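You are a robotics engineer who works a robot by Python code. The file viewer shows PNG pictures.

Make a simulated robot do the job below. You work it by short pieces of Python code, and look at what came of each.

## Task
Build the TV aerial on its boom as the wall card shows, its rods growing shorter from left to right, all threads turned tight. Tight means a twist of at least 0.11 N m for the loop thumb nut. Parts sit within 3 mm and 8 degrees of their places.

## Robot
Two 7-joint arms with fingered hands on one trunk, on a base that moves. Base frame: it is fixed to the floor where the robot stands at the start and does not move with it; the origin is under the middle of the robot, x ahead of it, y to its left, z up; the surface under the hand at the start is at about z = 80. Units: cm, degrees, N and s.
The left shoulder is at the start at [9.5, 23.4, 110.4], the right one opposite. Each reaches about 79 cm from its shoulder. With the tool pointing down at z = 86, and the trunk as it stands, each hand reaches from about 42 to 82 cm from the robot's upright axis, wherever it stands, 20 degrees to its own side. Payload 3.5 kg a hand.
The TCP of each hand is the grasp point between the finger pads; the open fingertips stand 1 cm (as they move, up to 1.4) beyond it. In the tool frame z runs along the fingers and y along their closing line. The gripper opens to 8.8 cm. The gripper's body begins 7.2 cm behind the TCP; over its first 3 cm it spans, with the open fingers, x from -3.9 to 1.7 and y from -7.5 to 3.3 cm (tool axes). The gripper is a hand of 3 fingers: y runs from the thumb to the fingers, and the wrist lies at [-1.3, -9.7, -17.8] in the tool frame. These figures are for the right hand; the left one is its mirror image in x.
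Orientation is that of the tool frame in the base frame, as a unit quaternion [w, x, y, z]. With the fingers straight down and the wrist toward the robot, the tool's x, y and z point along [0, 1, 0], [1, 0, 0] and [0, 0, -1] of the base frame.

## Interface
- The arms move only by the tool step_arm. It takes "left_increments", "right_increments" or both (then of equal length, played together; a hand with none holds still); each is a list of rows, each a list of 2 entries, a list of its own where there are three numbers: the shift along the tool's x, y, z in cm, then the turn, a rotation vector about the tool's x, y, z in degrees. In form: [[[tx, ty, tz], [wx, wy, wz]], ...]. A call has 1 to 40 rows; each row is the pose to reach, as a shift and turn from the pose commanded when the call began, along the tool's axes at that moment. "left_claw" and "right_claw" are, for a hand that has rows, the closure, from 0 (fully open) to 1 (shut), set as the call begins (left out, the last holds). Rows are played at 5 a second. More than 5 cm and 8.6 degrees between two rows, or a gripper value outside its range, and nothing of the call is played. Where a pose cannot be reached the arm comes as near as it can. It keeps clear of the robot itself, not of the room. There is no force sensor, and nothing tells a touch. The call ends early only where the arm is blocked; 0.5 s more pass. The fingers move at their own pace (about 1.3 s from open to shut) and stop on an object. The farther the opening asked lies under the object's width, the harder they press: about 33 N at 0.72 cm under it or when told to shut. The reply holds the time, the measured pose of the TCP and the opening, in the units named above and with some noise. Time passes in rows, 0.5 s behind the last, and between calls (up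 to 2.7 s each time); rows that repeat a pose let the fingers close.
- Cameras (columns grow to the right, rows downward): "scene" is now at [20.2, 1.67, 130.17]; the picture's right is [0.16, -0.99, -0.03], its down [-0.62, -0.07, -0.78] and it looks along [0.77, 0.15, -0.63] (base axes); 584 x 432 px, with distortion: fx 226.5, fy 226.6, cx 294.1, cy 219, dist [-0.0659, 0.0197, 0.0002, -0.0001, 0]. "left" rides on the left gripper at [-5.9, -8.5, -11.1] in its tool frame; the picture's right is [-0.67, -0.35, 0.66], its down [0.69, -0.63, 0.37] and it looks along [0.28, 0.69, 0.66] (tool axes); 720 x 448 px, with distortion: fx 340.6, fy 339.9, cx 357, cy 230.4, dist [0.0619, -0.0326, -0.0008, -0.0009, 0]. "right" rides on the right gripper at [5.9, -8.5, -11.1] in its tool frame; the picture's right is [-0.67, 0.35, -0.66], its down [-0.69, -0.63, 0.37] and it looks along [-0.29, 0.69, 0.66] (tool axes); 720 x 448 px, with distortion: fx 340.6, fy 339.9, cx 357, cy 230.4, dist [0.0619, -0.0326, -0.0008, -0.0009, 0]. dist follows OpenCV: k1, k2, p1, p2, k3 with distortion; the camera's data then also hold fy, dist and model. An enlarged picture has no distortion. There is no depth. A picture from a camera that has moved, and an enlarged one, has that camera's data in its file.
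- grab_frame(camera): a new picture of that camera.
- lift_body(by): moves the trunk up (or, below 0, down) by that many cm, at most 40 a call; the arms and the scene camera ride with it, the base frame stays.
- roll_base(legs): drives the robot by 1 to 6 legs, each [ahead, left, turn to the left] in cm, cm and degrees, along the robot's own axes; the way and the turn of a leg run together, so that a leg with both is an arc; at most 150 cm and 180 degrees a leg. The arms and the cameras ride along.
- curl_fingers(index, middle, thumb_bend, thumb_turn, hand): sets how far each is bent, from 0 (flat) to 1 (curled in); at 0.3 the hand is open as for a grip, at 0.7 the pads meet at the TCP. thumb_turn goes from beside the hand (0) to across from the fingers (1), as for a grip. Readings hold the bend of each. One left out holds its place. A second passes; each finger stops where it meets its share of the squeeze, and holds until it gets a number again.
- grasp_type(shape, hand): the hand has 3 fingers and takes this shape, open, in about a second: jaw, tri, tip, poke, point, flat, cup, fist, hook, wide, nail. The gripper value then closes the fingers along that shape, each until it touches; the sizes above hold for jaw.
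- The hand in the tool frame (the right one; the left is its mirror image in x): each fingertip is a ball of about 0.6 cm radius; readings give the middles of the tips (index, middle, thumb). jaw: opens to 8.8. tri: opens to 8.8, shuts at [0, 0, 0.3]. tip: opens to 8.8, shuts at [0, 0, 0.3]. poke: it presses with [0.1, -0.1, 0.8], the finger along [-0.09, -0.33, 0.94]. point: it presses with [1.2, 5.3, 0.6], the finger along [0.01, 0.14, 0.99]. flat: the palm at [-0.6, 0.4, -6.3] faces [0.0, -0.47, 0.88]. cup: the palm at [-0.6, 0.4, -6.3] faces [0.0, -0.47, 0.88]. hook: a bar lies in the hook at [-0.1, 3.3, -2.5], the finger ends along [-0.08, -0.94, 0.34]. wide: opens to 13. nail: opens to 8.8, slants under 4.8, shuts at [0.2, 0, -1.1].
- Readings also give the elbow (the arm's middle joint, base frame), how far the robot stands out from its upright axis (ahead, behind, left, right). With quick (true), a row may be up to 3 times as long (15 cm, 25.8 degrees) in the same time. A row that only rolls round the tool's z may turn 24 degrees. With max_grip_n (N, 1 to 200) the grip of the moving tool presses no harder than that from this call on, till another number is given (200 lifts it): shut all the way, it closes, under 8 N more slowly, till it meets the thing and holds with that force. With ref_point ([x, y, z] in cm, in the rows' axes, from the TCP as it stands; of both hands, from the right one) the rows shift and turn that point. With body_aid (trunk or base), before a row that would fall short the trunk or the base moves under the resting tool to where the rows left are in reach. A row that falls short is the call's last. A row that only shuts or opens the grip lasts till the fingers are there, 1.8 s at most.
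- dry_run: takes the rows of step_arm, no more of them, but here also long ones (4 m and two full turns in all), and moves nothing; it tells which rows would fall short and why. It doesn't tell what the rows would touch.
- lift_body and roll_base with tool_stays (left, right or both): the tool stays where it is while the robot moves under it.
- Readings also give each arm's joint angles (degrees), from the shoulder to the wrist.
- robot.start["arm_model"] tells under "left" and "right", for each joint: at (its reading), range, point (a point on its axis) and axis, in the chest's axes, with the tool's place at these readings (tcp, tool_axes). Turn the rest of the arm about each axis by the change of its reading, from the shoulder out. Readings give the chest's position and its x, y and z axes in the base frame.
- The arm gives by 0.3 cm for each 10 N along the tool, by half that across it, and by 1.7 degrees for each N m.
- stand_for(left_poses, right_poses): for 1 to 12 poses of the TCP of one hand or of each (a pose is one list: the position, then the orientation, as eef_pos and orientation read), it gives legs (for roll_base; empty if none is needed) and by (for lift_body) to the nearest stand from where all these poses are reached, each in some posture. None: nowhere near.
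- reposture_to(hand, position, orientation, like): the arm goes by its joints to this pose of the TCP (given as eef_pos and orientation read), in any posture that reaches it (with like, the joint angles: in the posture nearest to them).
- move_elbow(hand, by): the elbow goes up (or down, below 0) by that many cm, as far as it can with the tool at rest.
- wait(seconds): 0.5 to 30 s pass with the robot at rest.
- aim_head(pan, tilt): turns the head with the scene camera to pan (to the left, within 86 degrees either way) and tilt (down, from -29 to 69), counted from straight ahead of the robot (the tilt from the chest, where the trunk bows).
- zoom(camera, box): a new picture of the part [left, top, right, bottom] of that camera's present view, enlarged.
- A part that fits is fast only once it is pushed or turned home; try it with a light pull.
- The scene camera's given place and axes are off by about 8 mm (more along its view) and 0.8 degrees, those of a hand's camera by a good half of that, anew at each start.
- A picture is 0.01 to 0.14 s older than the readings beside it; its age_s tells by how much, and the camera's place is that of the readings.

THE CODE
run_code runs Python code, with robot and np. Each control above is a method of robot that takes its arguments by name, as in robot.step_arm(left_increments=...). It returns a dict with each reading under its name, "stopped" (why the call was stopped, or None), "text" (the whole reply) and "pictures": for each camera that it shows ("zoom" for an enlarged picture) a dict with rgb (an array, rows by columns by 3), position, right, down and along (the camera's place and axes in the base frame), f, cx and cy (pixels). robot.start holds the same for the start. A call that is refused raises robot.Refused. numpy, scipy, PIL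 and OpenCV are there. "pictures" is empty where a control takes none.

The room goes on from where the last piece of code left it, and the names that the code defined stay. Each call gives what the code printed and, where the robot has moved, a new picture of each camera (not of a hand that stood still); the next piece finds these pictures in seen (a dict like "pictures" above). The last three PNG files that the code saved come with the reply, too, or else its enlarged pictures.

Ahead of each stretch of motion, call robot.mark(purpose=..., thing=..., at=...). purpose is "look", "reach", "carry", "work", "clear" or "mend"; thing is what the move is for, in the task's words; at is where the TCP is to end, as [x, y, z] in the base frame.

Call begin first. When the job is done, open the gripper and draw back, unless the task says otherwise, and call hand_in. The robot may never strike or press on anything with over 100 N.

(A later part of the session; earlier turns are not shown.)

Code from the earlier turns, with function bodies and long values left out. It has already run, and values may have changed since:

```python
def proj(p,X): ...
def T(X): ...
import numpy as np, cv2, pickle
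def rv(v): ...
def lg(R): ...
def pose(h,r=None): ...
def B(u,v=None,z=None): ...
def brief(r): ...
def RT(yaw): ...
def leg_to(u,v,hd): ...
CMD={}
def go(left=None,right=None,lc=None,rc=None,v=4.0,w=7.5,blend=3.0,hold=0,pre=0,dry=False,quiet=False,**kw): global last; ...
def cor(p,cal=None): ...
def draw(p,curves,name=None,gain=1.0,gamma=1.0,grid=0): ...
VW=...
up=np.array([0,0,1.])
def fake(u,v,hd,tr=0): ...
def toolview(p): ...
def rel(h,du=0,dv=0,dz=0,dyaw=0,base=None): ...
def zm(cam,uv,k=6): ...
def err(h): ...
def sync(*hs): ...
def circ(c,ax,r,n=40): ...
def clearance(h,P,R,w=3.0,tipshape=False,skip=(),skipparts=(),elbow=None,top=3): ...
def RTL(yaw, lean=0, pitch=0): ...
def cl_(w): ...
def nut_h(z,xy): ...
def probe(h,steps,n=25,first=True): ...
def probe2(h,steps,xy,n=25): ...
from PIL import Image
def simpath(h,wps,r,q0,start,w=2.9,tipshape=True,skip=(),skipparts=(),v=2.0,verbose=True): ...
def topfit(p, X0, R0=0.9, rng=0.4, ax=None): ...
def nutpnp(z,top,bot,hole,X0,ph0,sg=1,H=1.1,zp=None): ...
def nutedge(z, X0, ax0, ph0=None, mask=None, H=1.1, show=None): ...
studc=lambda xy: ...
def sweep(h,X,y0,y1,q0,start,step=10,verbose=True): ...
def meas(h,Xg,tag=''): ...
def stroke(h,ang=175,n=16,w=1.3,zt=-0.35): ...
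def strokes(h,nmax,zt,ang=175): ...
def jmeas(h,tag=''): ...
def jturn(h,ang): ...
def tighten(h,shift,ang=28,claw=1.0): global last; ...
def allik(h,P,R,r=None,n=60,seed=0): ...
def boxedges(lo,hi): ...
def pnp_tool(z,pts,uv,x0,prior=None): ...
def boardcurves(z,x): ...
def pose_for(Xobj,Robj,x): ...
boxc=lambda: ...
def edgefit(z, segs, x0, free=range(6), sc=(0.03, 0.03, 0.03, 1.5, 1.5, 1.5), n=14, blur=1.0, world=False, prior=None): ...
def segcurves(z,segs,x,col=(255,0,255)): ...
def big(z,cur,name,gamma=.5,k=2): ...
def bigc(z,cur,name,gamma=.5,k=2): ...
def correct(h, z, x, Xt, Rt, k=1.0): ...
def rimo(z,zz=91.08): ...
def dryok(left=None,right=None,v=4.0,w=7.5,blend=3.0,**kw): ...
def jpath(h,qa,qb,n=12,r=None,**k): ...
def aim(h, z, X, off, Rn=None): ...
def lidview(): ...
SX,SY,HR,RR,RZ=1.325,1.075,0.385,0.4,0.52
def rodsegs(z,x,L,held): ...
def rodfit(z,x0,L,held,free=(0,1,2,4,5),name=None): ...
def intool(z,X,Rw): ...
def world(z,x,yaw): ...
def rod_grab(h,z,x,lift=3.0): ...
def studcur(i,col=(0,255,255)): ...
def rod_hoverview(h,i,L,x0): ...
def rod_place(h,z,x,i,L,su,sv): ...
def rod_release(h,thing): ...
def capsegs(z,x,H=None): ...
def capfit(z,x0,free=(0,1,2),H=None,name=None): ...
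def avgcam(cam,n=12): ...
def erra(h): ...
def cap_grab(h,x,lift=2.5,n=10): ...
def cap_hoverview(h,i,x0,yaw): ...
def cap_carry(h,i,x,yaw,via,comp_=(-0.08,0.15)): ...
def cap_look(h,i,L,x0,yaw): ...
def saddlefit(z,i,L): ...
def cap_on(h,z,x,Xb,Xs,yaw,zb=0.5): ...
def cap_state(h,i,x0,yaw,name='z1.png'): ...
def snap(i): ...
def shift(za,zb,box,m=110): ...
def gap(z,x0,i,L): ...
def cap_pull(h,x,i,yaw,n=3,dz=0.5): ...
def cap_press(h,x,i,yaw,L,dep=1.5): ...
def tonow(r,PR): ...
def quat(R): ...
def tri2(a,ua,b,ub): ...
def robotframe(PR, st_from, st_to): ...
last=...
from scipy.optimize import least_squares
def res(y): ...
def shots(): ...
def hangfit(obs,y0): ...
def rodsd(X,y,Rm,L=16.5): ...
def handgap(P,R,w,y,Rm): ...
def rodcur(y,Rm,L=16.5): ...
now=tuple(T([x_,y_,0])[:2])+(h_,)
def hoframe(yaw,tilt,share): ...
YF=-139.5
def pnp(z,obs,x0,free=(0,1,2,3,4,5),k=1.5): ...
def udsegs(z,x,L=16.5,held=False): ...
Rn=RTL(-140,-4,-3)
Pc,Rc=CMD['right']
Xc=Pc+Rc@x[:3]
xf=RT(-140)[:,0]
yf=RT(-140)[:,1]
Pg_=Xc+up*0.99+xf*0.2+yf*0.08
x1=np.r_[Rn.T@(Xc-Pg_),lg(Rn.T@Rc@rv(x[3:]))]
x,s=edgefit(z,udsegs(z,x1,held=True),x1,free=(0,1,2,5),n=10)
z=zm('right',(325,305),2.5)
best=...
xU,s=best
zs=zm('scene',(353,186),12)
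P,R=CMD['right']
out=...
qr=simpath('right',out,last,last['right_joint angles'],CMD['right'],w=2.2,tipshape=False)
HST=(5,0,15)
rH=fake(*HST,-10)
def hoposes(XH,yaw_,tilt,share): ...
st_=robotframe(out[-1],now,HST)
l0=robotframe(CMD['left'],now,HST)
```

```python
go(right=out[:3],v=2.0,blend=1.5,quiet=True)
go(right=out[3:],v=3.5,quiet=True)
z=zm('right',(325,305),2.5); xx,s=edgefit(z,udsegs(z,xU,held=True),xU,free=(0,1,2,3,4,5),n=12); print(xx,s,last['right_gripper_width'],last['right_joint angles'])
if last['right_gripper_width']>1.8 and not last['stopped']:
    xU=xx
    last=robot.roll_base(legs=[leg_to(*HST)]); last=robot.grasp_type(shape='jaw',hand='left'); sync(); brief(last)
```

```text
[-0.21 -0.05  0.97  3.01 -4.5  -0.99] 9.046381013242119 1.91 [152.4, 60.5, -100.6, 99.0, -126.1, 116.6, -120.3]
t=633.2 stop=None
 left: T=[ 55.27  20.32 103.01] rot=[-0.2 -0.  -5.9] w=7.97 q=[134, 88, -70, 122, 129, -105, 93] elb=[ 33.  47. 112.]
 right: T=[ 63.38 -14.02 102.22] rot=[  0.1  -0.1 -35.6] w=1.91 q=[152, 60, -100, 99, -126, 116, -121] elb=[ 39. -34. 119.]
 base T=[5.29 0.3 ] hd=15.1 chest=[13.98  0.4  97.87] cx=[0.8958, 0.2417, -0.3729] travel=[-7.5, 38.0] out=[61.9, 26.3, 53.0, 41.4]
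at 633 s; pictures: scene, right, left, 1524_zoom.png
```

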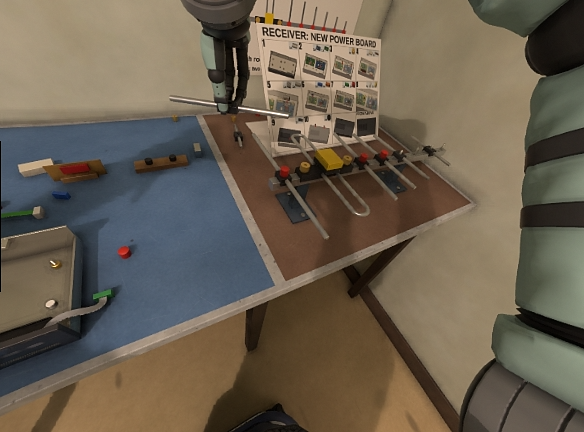

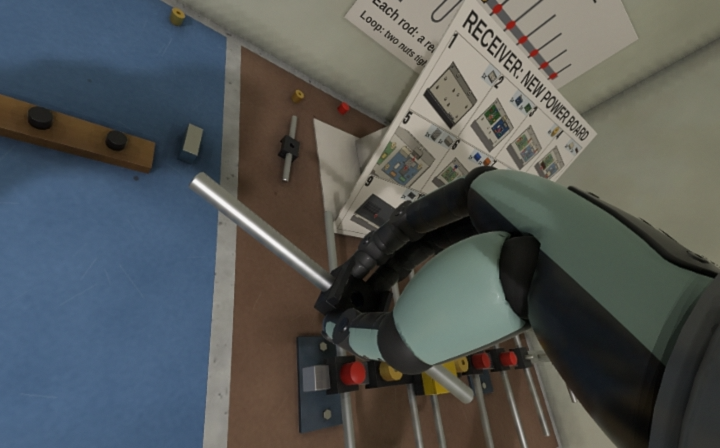

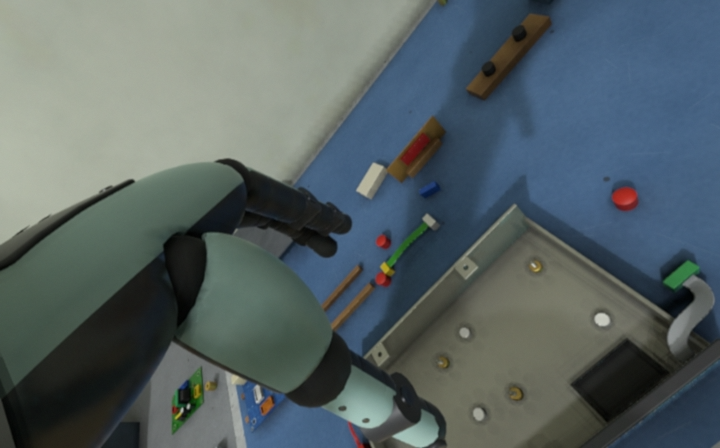

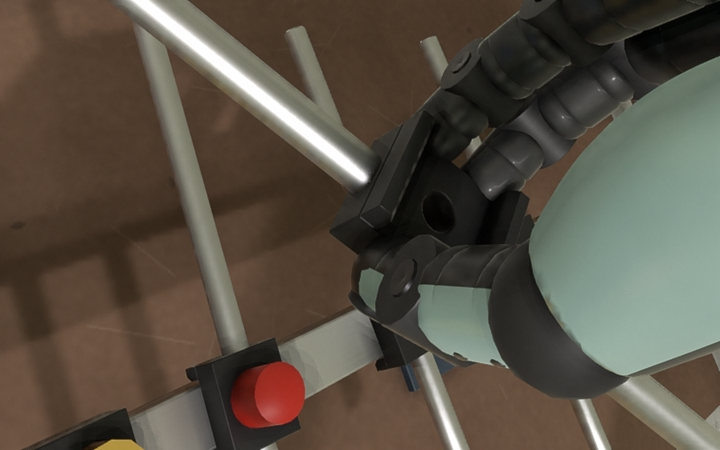

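```python
VW['RX1']=zm('right',(335,140),3.5)
z=zm('right',(325,305),2.5); xU,s=edgefit(z,udsegs(z,xU,held=True),xU,free=(0,1,2,3,4,5),n=12); print(xU,s)
XH=B(66,-3,100); hr,hl=hoposes(XH,-5,45,4); pl_=(hl[0]-hl[1][:,2]*3.5,hl[1]); pl2=(hl[0]-hl[1][:,2]*9,hl[1])
simpath('right',[hr],last,last['right_joint angles'],CMD['right'],w=2.2,tipshape=False); simpath('left',[pl2,pl_,hl],last,last['left_joint angles'],CMD['left'],w=3,tipshape=False)
n,t=dryok(right=[hr],left=[pl2,pl_]); print(t); print(dryok(right=[hr],left=[pl2,pl_,hl]))
if t.startswith('every'):
    robot.mark(purpose='mend',thing='16.5 cm rod',at=[float(v) for v in hr[0]])
    go(right=[hr],left=[pl2,pl_],lc=cl_(3.2),w=6.5)
    zl=zm('left',(400,300),1.8); Image.fromarray(draw(zl,[],gamma=.55)).resize((1080,675)).save('z1.png')
```

```text
[-0.22 -0.01  1.01  2.98 -4.26 -1.49] 7.954157368974221
right short 0.0 margin 19 q [95.0, 74.0, -56.0, 116.0, -111.0, 36.0, -35.0] elb [ 41. -45. 101.] []
left short 0.0 margin 23 q [118.0, 59.0, -76.0, 92.0, 125.0, -39.0, 126.0] elb [ 46.  37. 107.] []
every row is in reach
(17, 'every row is in reach')
t=638.2 stop=None
 left: T=[ 68.85  -0.35 102.65] rot=[-85.8  14.9  32. ] w=3.27 q=[116, 64, -73, 94, 129, -43, 122] elb=[ 44.  39. 106.]
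 right: T=[ 66.09  -4.06 100.1 ] rot=[ 82.   53.9 -43. ] w=2.02 q=[94, 74, -55, 117, -112, 37, -34] elb=[ 40. -45. 101.]
 base T=[5.29 0.3 ] hd=15.1 chest=[13.9   0.28 98.07] cx=[0.8968, 0.2422, -0.3704] travel=[-7.5, 38.0] out=[67.7, 26.3, 45.8, 51.9]
  err left [ 0.03 -0.06 -0.07] [ 0.41 -0.17 -0.02]
  err right [ 0.11 -0.03  0.04] [ 0.09 -0.04 -0.04]
at 638 s; pictures: scene, right, left, z1.png
```

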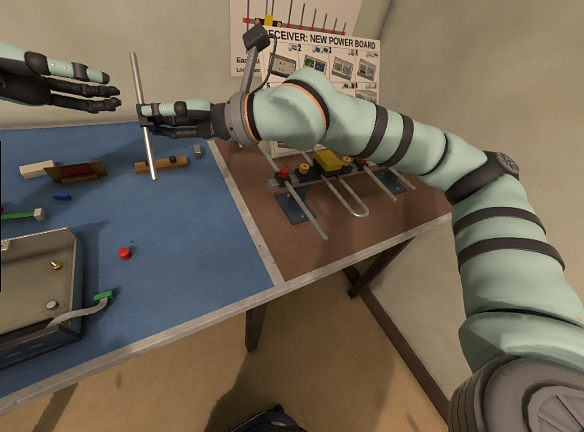

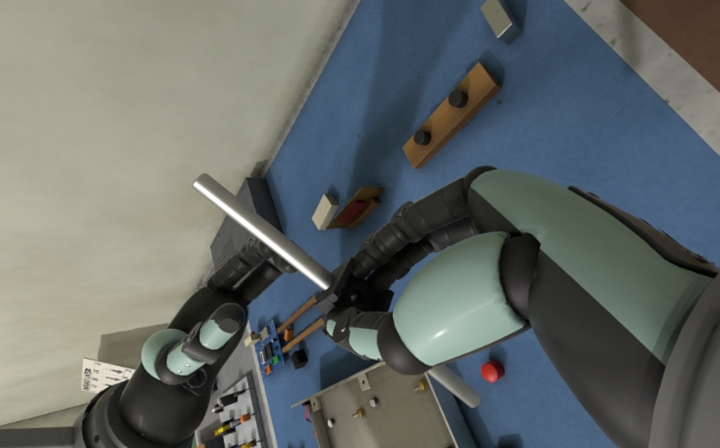

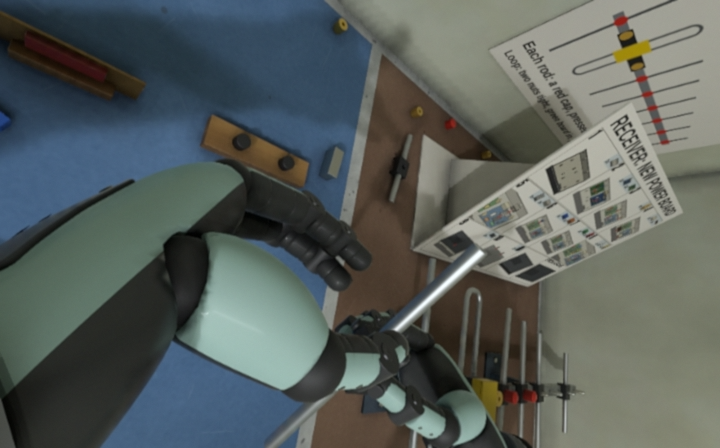

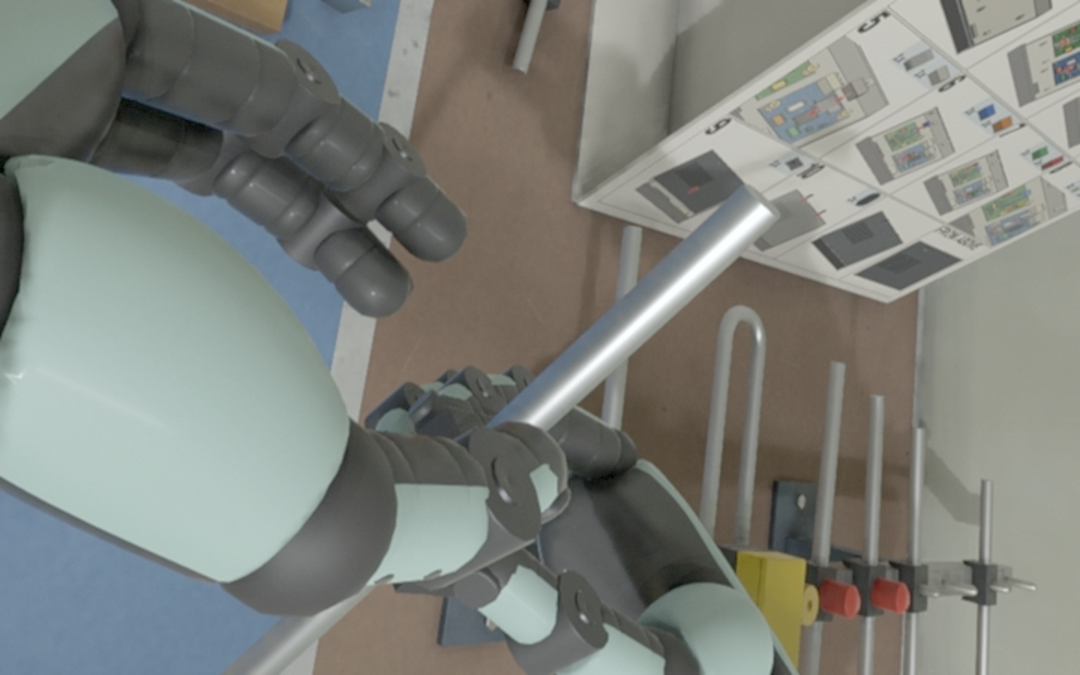

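```python
zr=zm('right',(325,305),2.5); xU,s=edgefit(zr,udsegs(zr,xU,held=True),xU,free=(0,1,2,3,4,5),n=12); print(xU,s)
Pr_,Rr_=pose('right'); Pl_,Rl_=pose('left'); Xo=Pr_+Rr_@xU[:3]; Ro=Rr_@rv(xU[3:])
bar=lambda t:Xo+Ro@np.array([t,0,-RZ])
print('bar in left tool',[(Rl_.T@(bar(t)-Pl_)).round(2) for t in (8.25,3.6,0,-8.25)], 'rot',lg(Rl_.T@Ro@rv([0,180,0])))
cl=toolview(zl); 
print('pred px',[(proj(cl,Rl_.T@(bar(t)-Pl_))*1.5).round(0) for t in (8.25,3.6,-8.25)])
zs=zm('scene',(125,105),4); cs=cor(zs)
cur=[(np.array([bar(8.25),bar(-8.25)]),(255,0,255))]+[(circ(Pl_+Rl_@np.array(f),cs['along'],0.6),(0,255,0)) for f in last['left_fingertips']]+[(circ(Pr_+Rr_@np.array(f),cs['along'],0.6),(0,255,255)) for f in last['right_fingertips']]
bigc(zs,cur,'z2.png',k=2,gamma=.6)
bigc(zl,[(np.array([bar(8.25),bar(-8.25)]),(255,0,255))]+[(circ(Pl_+Rl_@np.array(f),cor(zl)['along'],0.6),(0,255,0)) for f in last['left_fingertips']],'z1.png',k=1.5,gamma=.55)
VW['LS']=zm('left',(445,150),4)
```

```text
[-0.23  0.06  0.98  1.   -6.21  0.03] 8.791159165932692
bar in left tool [array([-4.8 ,  0.21,  3.35]), array([-0.15,  0.06,  3.52]), array([ 3.44, -0.06,  3.65]), array([11.68, -0.32,  3.95])] rot [ 2.13 -2.13 -1.82]
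pred px [array([775., 195.]), array([579., 377.]), array([196., 731.])]
at 638 s; pictures: z2.png, z1.png
```

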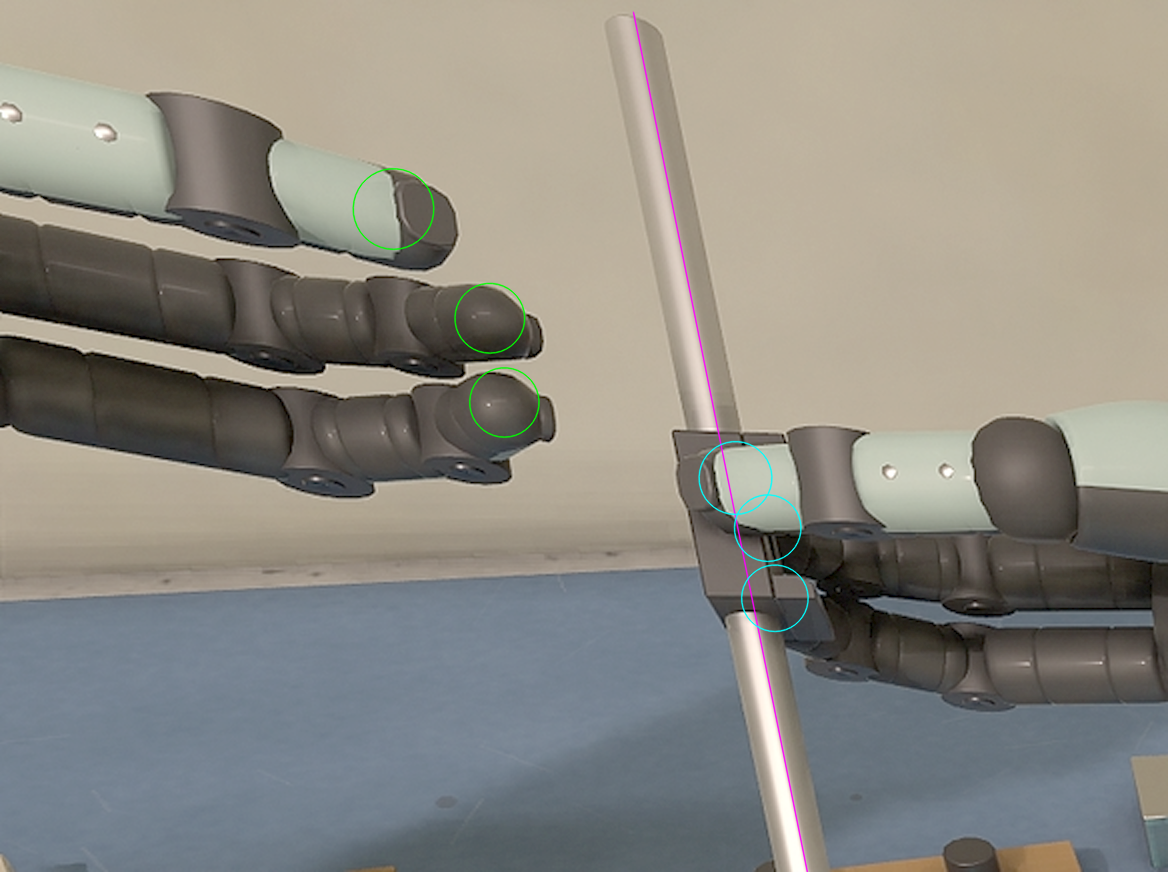

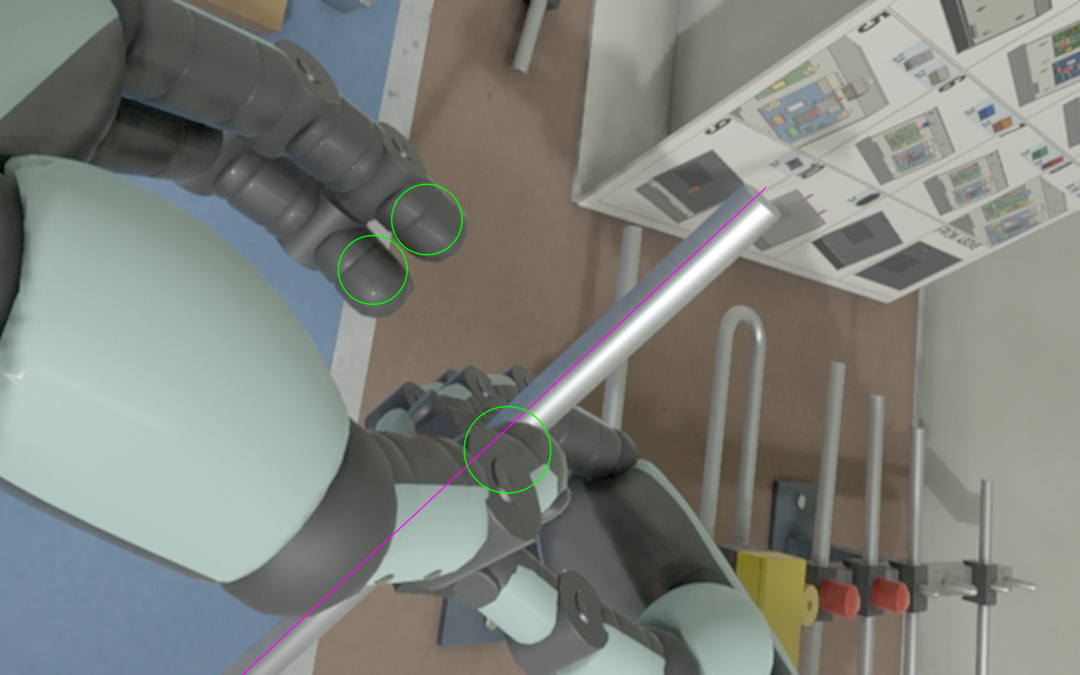

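```python
Pc,Rc=CMD['left']; d=Rl_.T@(bar(3.6)-Pl_)+[0,-0.05,0.03]; Rn=Rc@rv([0.5,-1.6,-1.4])
Pn=Pc+Rc@d-Rn@np.array([0,0,0.2])
go(left=[(Pn,Rn)],v=1.0,quiet=True)
Pr_,Rr_=pose('right'); Pl_,Rl_=pose('left'); Xo=Pr_+Rr_@xU[:3]; Ro=Rr_@rv(xU[3:])
print('bar in left tool',[(Rl_.T@(bar(t)-Pl_)).round(2) for t in (8.25,3.6,0)],last['stopped'])
zs=zm('scene',(135,95),5); zl=zm('left',(385,290),2.5)
bigc(zs,[(np.array([bar(8.25),bar(-8.25)]),(255,0,255))],'z2.png',k=1.5,gamma=.6)
P,R=zl['tcp']; bigc(zl,[(np.array([P+R@np.array([t,0,0.2]) for t in (-5,12)]),(0,255,0))],'z1.png',k=1.5,gamma=.55)
```

```text
bar in left tool [array([-4.62,  0.11,  0.17]), array([0.03, 0.09, 0.2 ]), array([3.63, 0.07, 0.23])] None
at 640 s; pictures: scene, left, z2.png, z1.png
```

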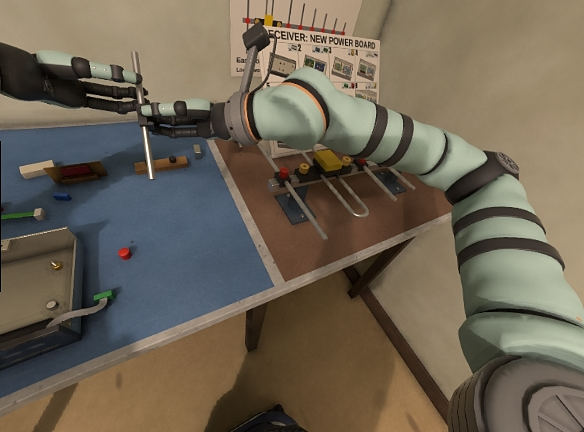

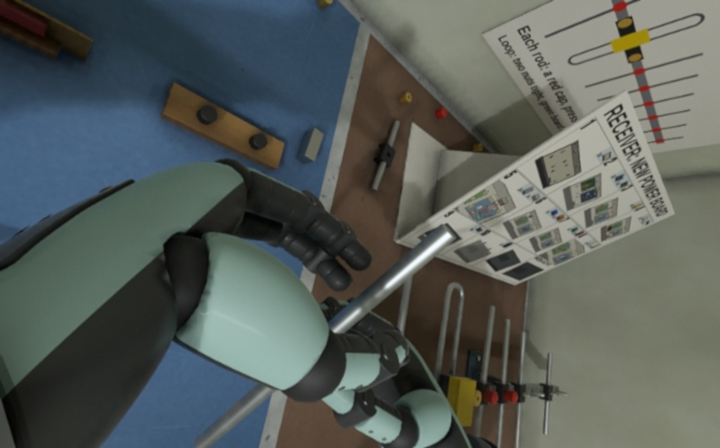

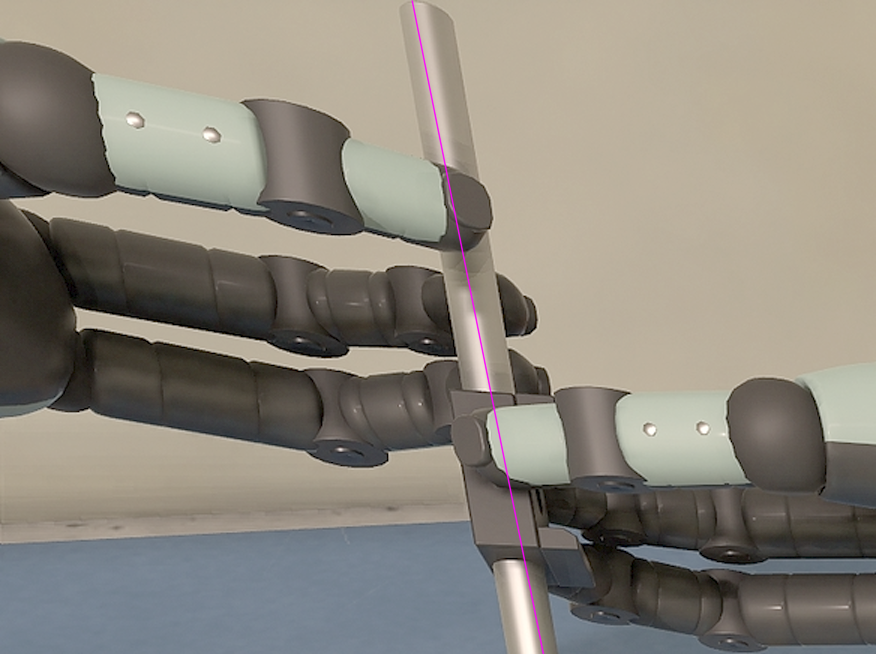

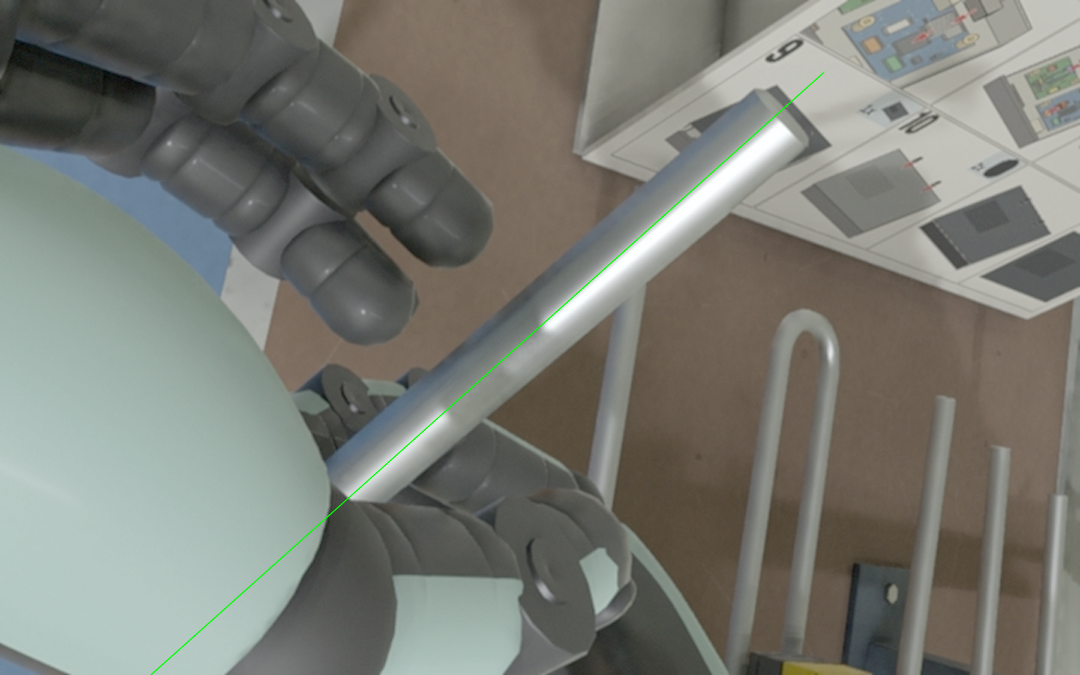

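```python
go(left=[rel('left',dz=0.005)],lc=cl_(0.1),pre=4,max_grip_n=14,quiet=True)
print(last['left_fingertips'],last['left_gripper_width'],last['right_fingertips'],last['right_gripper_width'])
zs=zm('scene',(135,100),5); zl=zm('left',(385,290),2.5)
bigc(zs,[],'z2.png',k=1.5,gamma=.6)
P,R=zl['tcp']; bigc(zl,[(np.array([P+R@np.array([t,0,0.2]) for t in (-5,12)]),(0,255,0))],'z1.png',k=1.5,gamma=.55)
```

```text
[[-0.52, 0.55, 0.31], [0.9, 0.7, 0.27], [-0.06, -0.94, 0.25]] 0.44 [[0.39, 1.56, 0.21], [-0.91, 1.7, 0.33], [-0.02, -1.4, 0.22]] 1.94
at 642 s; pictures: scene, left, z2.png, z1.png
```

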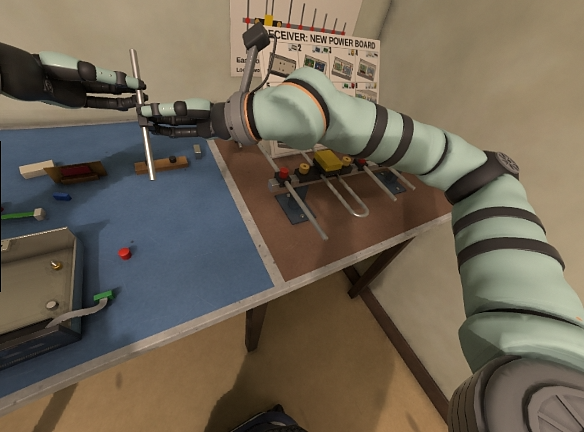

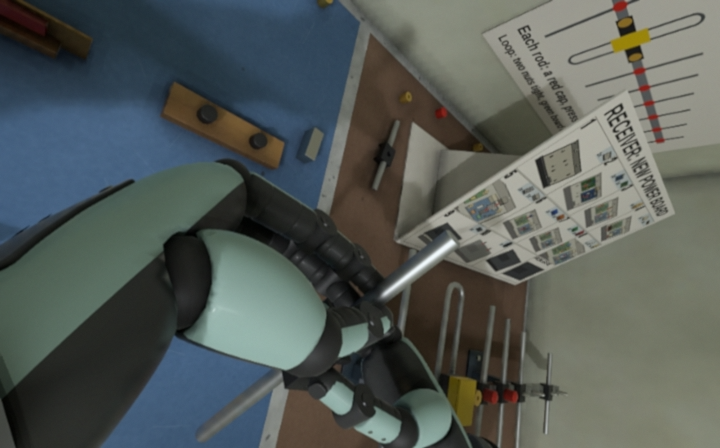

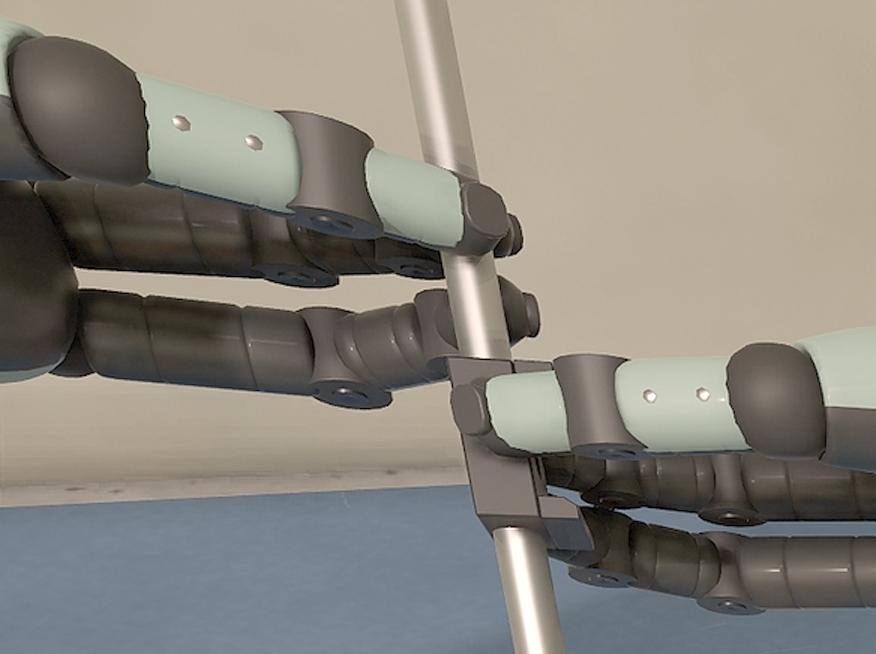

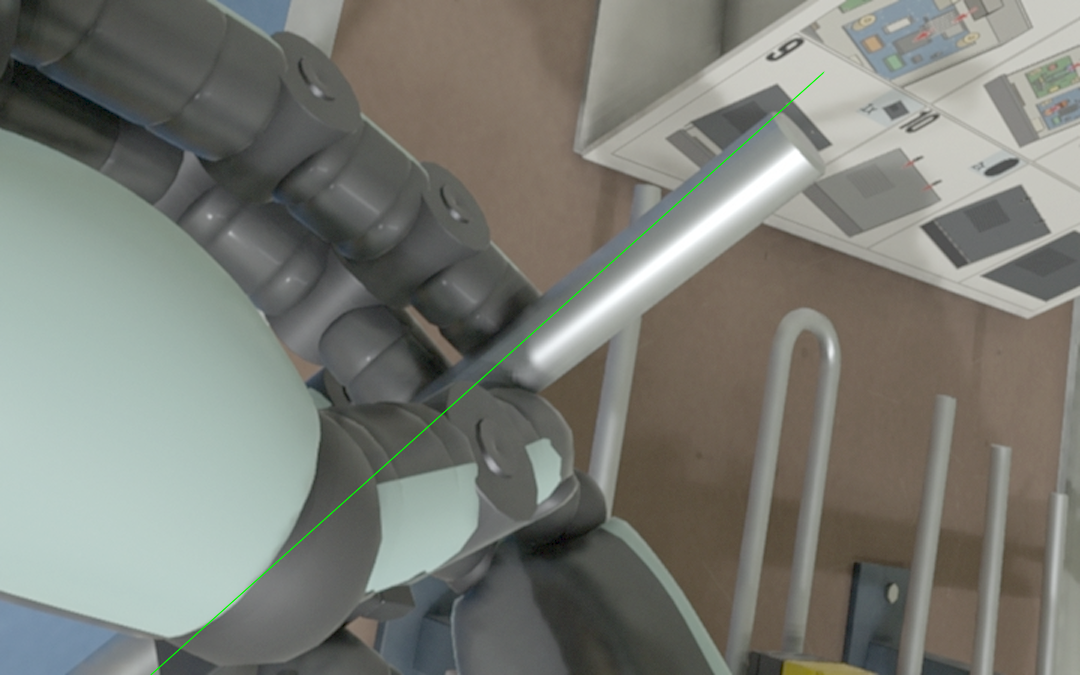

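```python
P,R=CMD['right']
go(right=[(P-R[:,2]*4.5,R)],rc=cl_(3.4),pre=2,v=1.5,quiet=True)
print(last['left_fingertips'],last['left_gripper_width'])
zs=zm('scene',(140,110),4); zl=zm('left',(330,330),1.8); zr=zm('right',(280,300),1.8)
bigc(zs,[],'z2.png',k=1.5,gamma=.6); bigc(zl,[],'z1.png',k=1.5,gamma=.5); bigc(zr,[],'z3.png',k=1.5,gamma=.5)
```

```text
[[-0.52, 0.55, 0.31], [0.87, 0.57, 0.31], [-0.12, -0.86, 0.22]] 0.46
at 645 s; pictures: scene, right, z2.png, z1.png, z3.png
```

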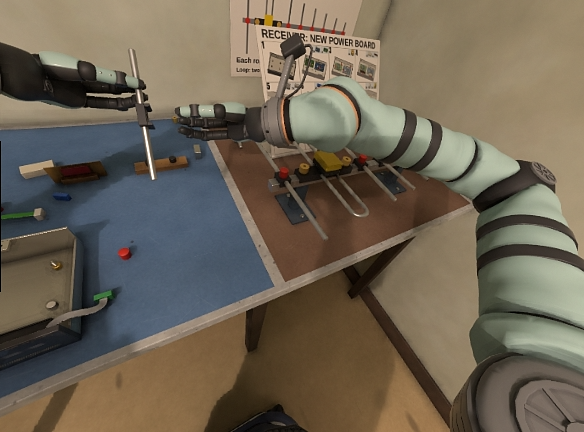

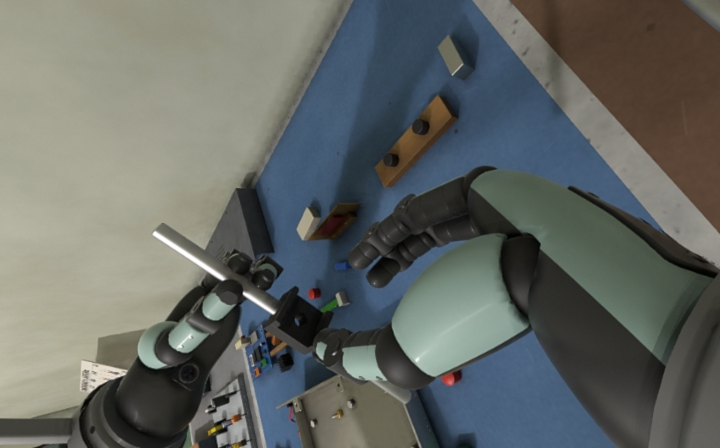

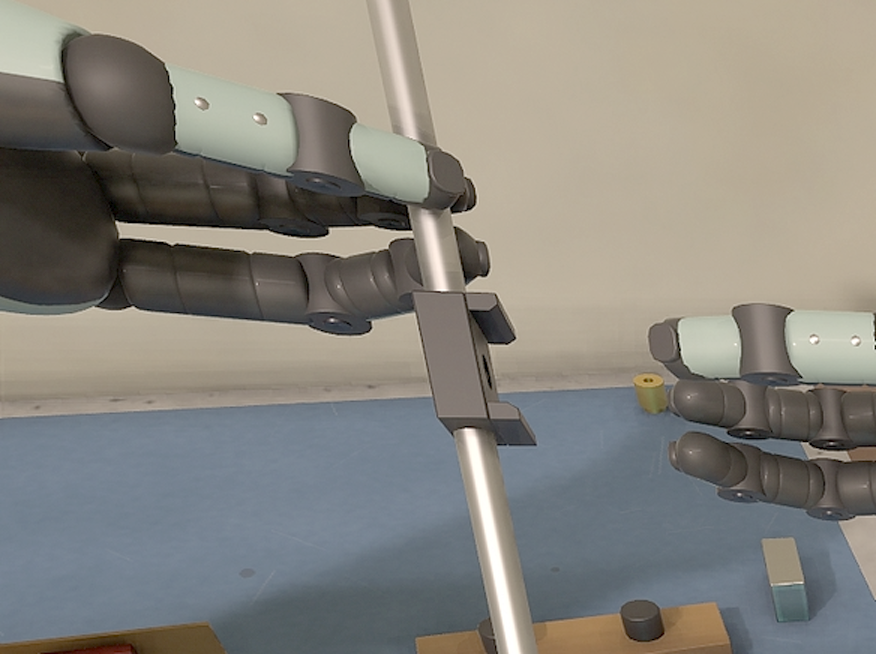

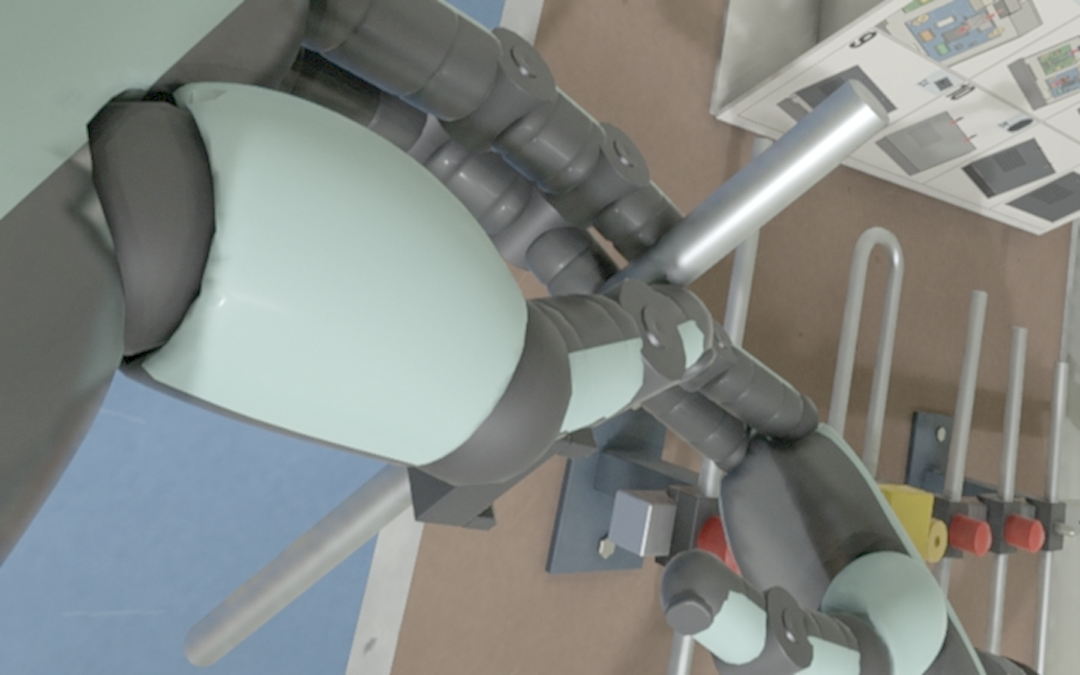

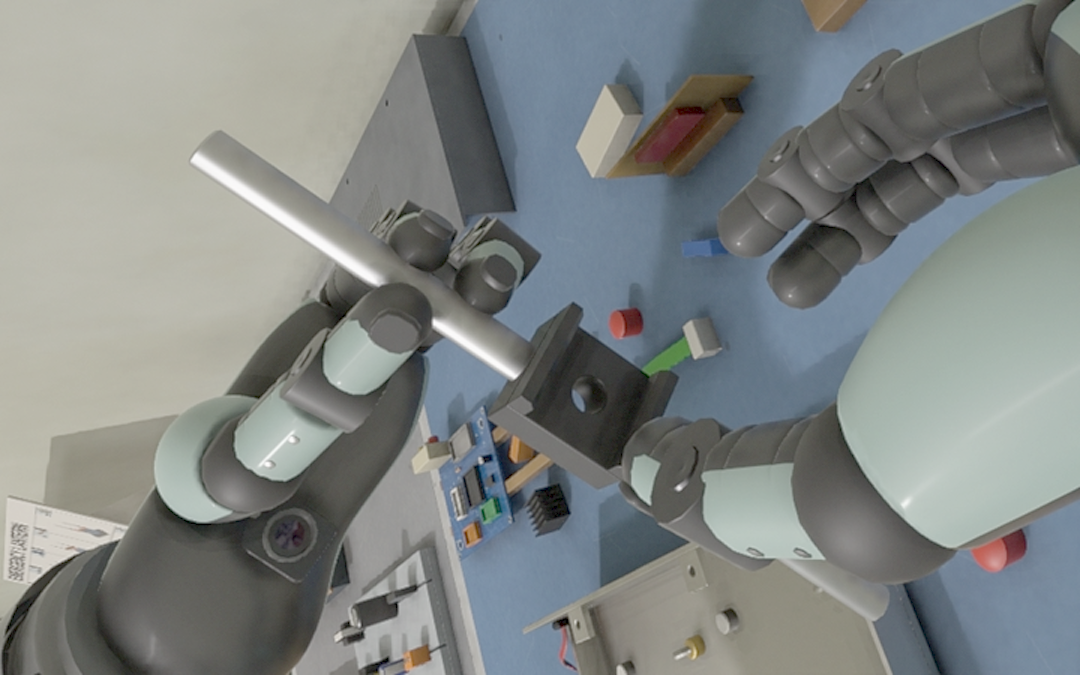

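```python
obs=[((0,0,-1),(588,394)),((8.25,0,-RZ),(207,146)),((SX,SY,-1.6),(574,302)),((SX,-SY,0),(491,417)),((-SX,SY,-1.6),(678,377)),((-SX,-SY,0),(598,489)),((-8.25,0,-RZ),(876,601))]
xr,rs=pnp(zr,obs,xU+[0,0,4.5,0,0,0]); print(xr,rs.round(1))
xr,s=edgefit(zr,udsegs(zr,xr,held=True)[2:]+udsegs(zr,xr)[:0],xr,free=(0,1,3),n=8); print(xr,s)
Pr_,Rr_=pose('right'); Pl_,Rl_=pose('left'); Xo=Pr_+Rr_@xr[:3]; Ro=Rr_@rv(xr[3:])@rv([0,180,0])
xL=np.r_[Rl_.T@(Xo-Pl_),lg(Rl_.T@Ro)]; print('in left',xL)
obs=[((-8.25,0,RZ),(868,100)),((8.25,0,RZ),(200,650)),((SX,-SY,0),(416,519)),((SX,-SY,1.6),(492,529))]
xL2,rs=pnp(zl,obs,xL,free=(0,1,2,4,5)); print(xL2,rs.round(1))
```

```text
[-0.29  0.09  5.66  1.14 -5.45 -3.22] [ 1.9 -0.4  0.1  0.6  0.3  0.2 -2.2 -0.   0.4 -0.4 -0.4 -0.2 -0.2  0.2]
[-0.25  0.08  5.66 -1.   -5.45 -3.22] 9.745524180160936
in left [ 3.67  0.13 -0.44  3.87  0.49  2.83]
[ 3.89  0.16 -0.2   3.87  0.98  1.75] [ 0.4  0.1  0.8  0.6  0.1 -1.2 -1.3  0.6]
at 645 s; pictures: none, as the robot has not moved
```

```python
xL=np.array([3.8,0.14,-0.3,2.8,0.8,2.2]); YL=-15; XL=B(66,-3.5,81.6)
Pd,Rd=pose_for(XL,RT(YL),xL)
wl=[(Pd+up*8,Rd),(Pd+up*1.2,Rd)]; wr=[(B(64,-26,104),RT(-18))]
print(clearance('left',Pd,Rd,0.8,False,top=4))
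simpath('left',wl,last,last['left_joint angles'],CMD['left'],w=1,tipshape=False); simpath('right',wr,last,last['right_joint angles'],CMD['right'],w=3.4,tipshape=False)
n,t=dryok(left=wl,right=wr); print(t)
if t.startswith('every'):
    robot.mark(purpose='mend',thing='16.5 cm rod',at=[float(v) for v in Pd])
    go(left=wl,right=wr,v=3.0,w=6.5)
    zl=zm('left',(330,330),1.8); bigc(zl,[],'z1.png',k=1.5,gamma=.5)
    sp=cor(dict(seen['scene'],cam='scene')) if False else cor(dict(robot.grab_frame(camera='scene')['pictures']['scene'],cam='scene'))
    zs=zm('scene',proj(sp,XL),4); bigc(zs,[(np.array([XL+RT(YL)@np.array([t_,0,RZ])+up*1.2 for t_ in (-8.25,8.25)]),(255,0,255))],'z2.png',k=1.5,gamma=.6)
```

```text
[(0.43, 'table', 'thumbtip'), (10.25, 'boom', 'camera'), (10.33, 'rod1', 'camera'), (10.6, 'capA', 'thenar')]
left short 0.0 margin 36 q [128.0, 33.0, -97.0, 94.0, 87.0, -73.0, 108.0] elb [ 49.  23. 108.] [(1.63, 'table', 'thumbtip', 25)]
right short 0.0 margin 22 q [137.0, 83.0, -82.0, 102.0, -131.0, 111.0, -150.0] elb [ 36. -44. 113.] []
every row is in reach
t=650.1 stop=None
 left: T=[65.15 -7.09 82.6 ] rot=[ -0.2  -3.1 -12.8] w=0.38 q=[130, 34, -97, 95, 88, -73, 108] elb=[ 48.  23. 108.]
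 right: T=[ 64.07 -26.12 104.13] rot=[  0.2  -0.1 -18.1] w=3.39 q=[140, 83, -84, 103, -130, 111, -150] elb=[ 35. -44. 113.]
 base T=[5.29 0.3 ] hd=15.1 chest=[14.15  0.27 97.68] cx=[0.8947, 0.242, -0.3756] travel=[-7.5, 38.0] out=[63.9, 26.3, 30.4, 51.8]
  err left [0.12 0.09 0.05] [ 0.24 -0.2  -0.  ]
  err right [ 0.07 -0.12  0.13] [ 0.16 -0.17 -0.08]
at 650 s; pictures: scene, right, left, z1.png, z2.png
```

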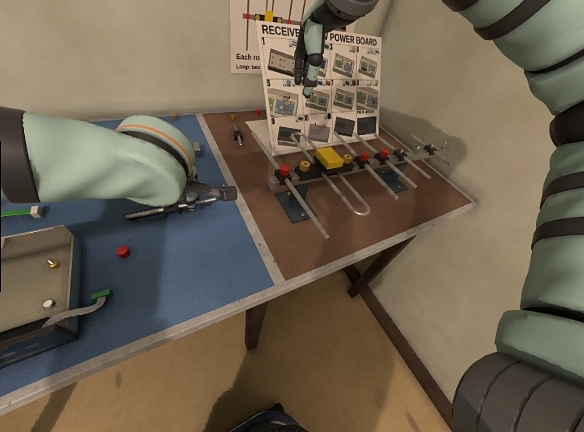

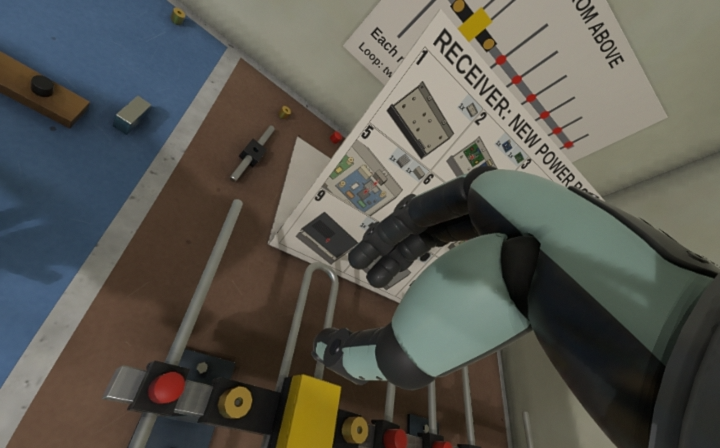

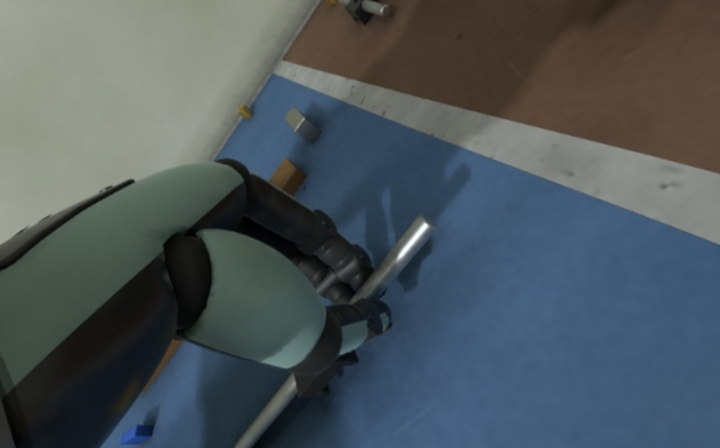

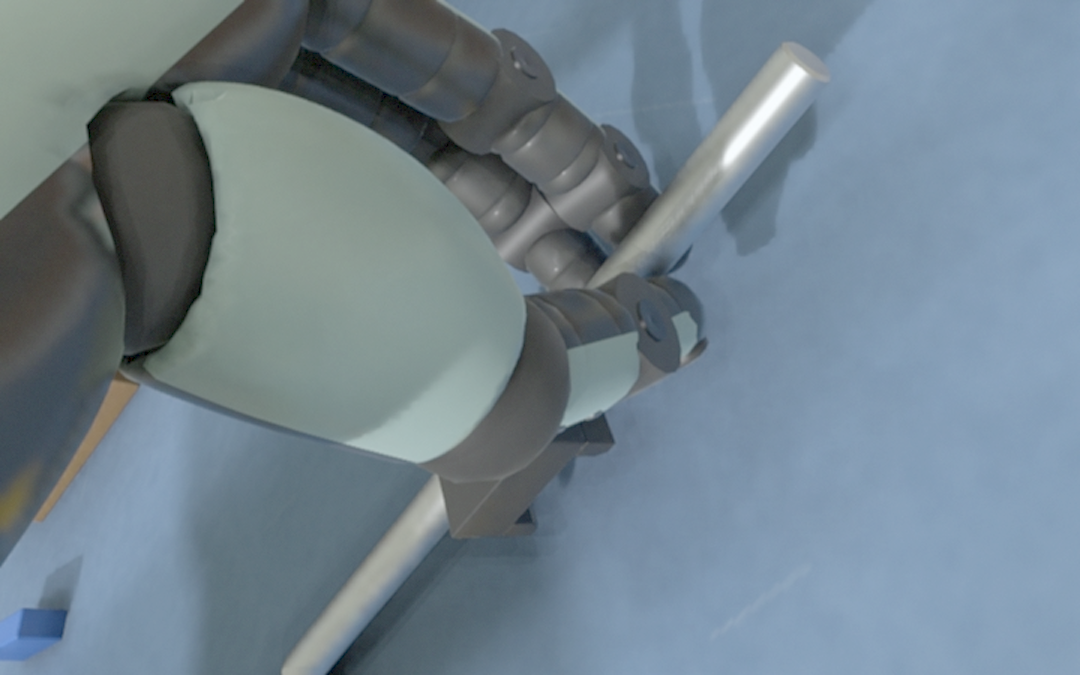

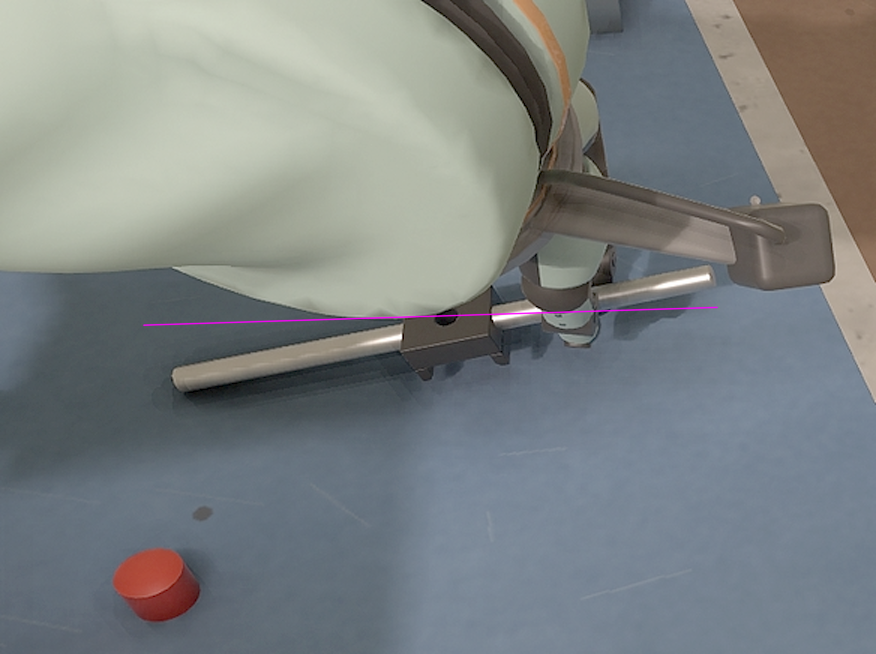

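```python
obs=[((-8.25,0,RZ),(806,62)),((SX,-SY,0),(452,538)),((SX,-SY,1.6),(537,530)),((-SX,-SY,1.6),(614,446))]
def res(x): 
    c=toolview(zl); r1=(proj(c,x[:3]+np.array([o[0] for o in obs],float)@rv(x[3:]).T)-np.array([o[1] for o in obs])/1.5).ravel()
    P,R=zl['tcp']; W=lambda p:P+R@(x[:3]+rv(x[3:])@np.array(p,float)); cs=cor(zs)
    r2=np.concatenate([proj(cs,W(p))-np.array(uv)/1.5 for p,uv in (((8.25,0,RZ),(177,379)),((-8.25,0,RZ),(713,275)),((0,0,0),(446,317)))])
    return np.r_[r1,0.5*r2]
o_=least_squares(res,xL); xx=o_.x; print(xx,o_.fun.round(1),world(zl,xx,YL))
P,R=zl['tcp']; W=lambda p:T(P+R@(xx[:3]+rv(xx[3:])@np.array(p,float))); print(W((8.25,0,RZ)),W((SX,0,1.6)),W((-SX,0,1.6)),'bar at pinch',W((-3.8,0,RZ)))
```

```text
[  3.91  -0.14   0.08   0.72 -12.75   0.63] [ 0.   0.4  0.6 -0.  -1.1  1.6  1.7 -1.   1.1 -1.7 -1.5 -2.1 -1.3 -2.3] (array([65.93, -3.45, 82.59]), array([-13.38,  -2.51,   1.26]))
[67.87  4.21 80.17] [66.22 -2.58 80.73] [65.6  -5.08 81.34] bar at pinch [65.03 -7.16 82.97]
at 650 s; pictures: none, as the robot has not moved
```

```python
go(left=[rel('left',dz=-1.55)],v=0.5,quiet=True)
print(T(pose('left')[0]),last['left_fingertips'])
zs=zm('scene',proj(sp,XL),5); a=draw(zs,[],gamma=.6)
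P,R=CMD['left']
go(left=[(P+up*3.0,R)],lc=cl_(2.8),pre=3,v=1.5,max_grip_n=200,quiet=True)
zs=zm('scene',proj(sp,XL),5); Image.fromarray(np.hstack([a,draw(zs,[],gamma=.6)])).save('z2.png')
```

```text
[65.21 -7.26 81.12] [[-0.47, 0.22, 0.3], [0.84, 0.04, 0.12], [0.14, -0.16, 0.04]]
at 655 s; pictures: scene, left, z2.png
```

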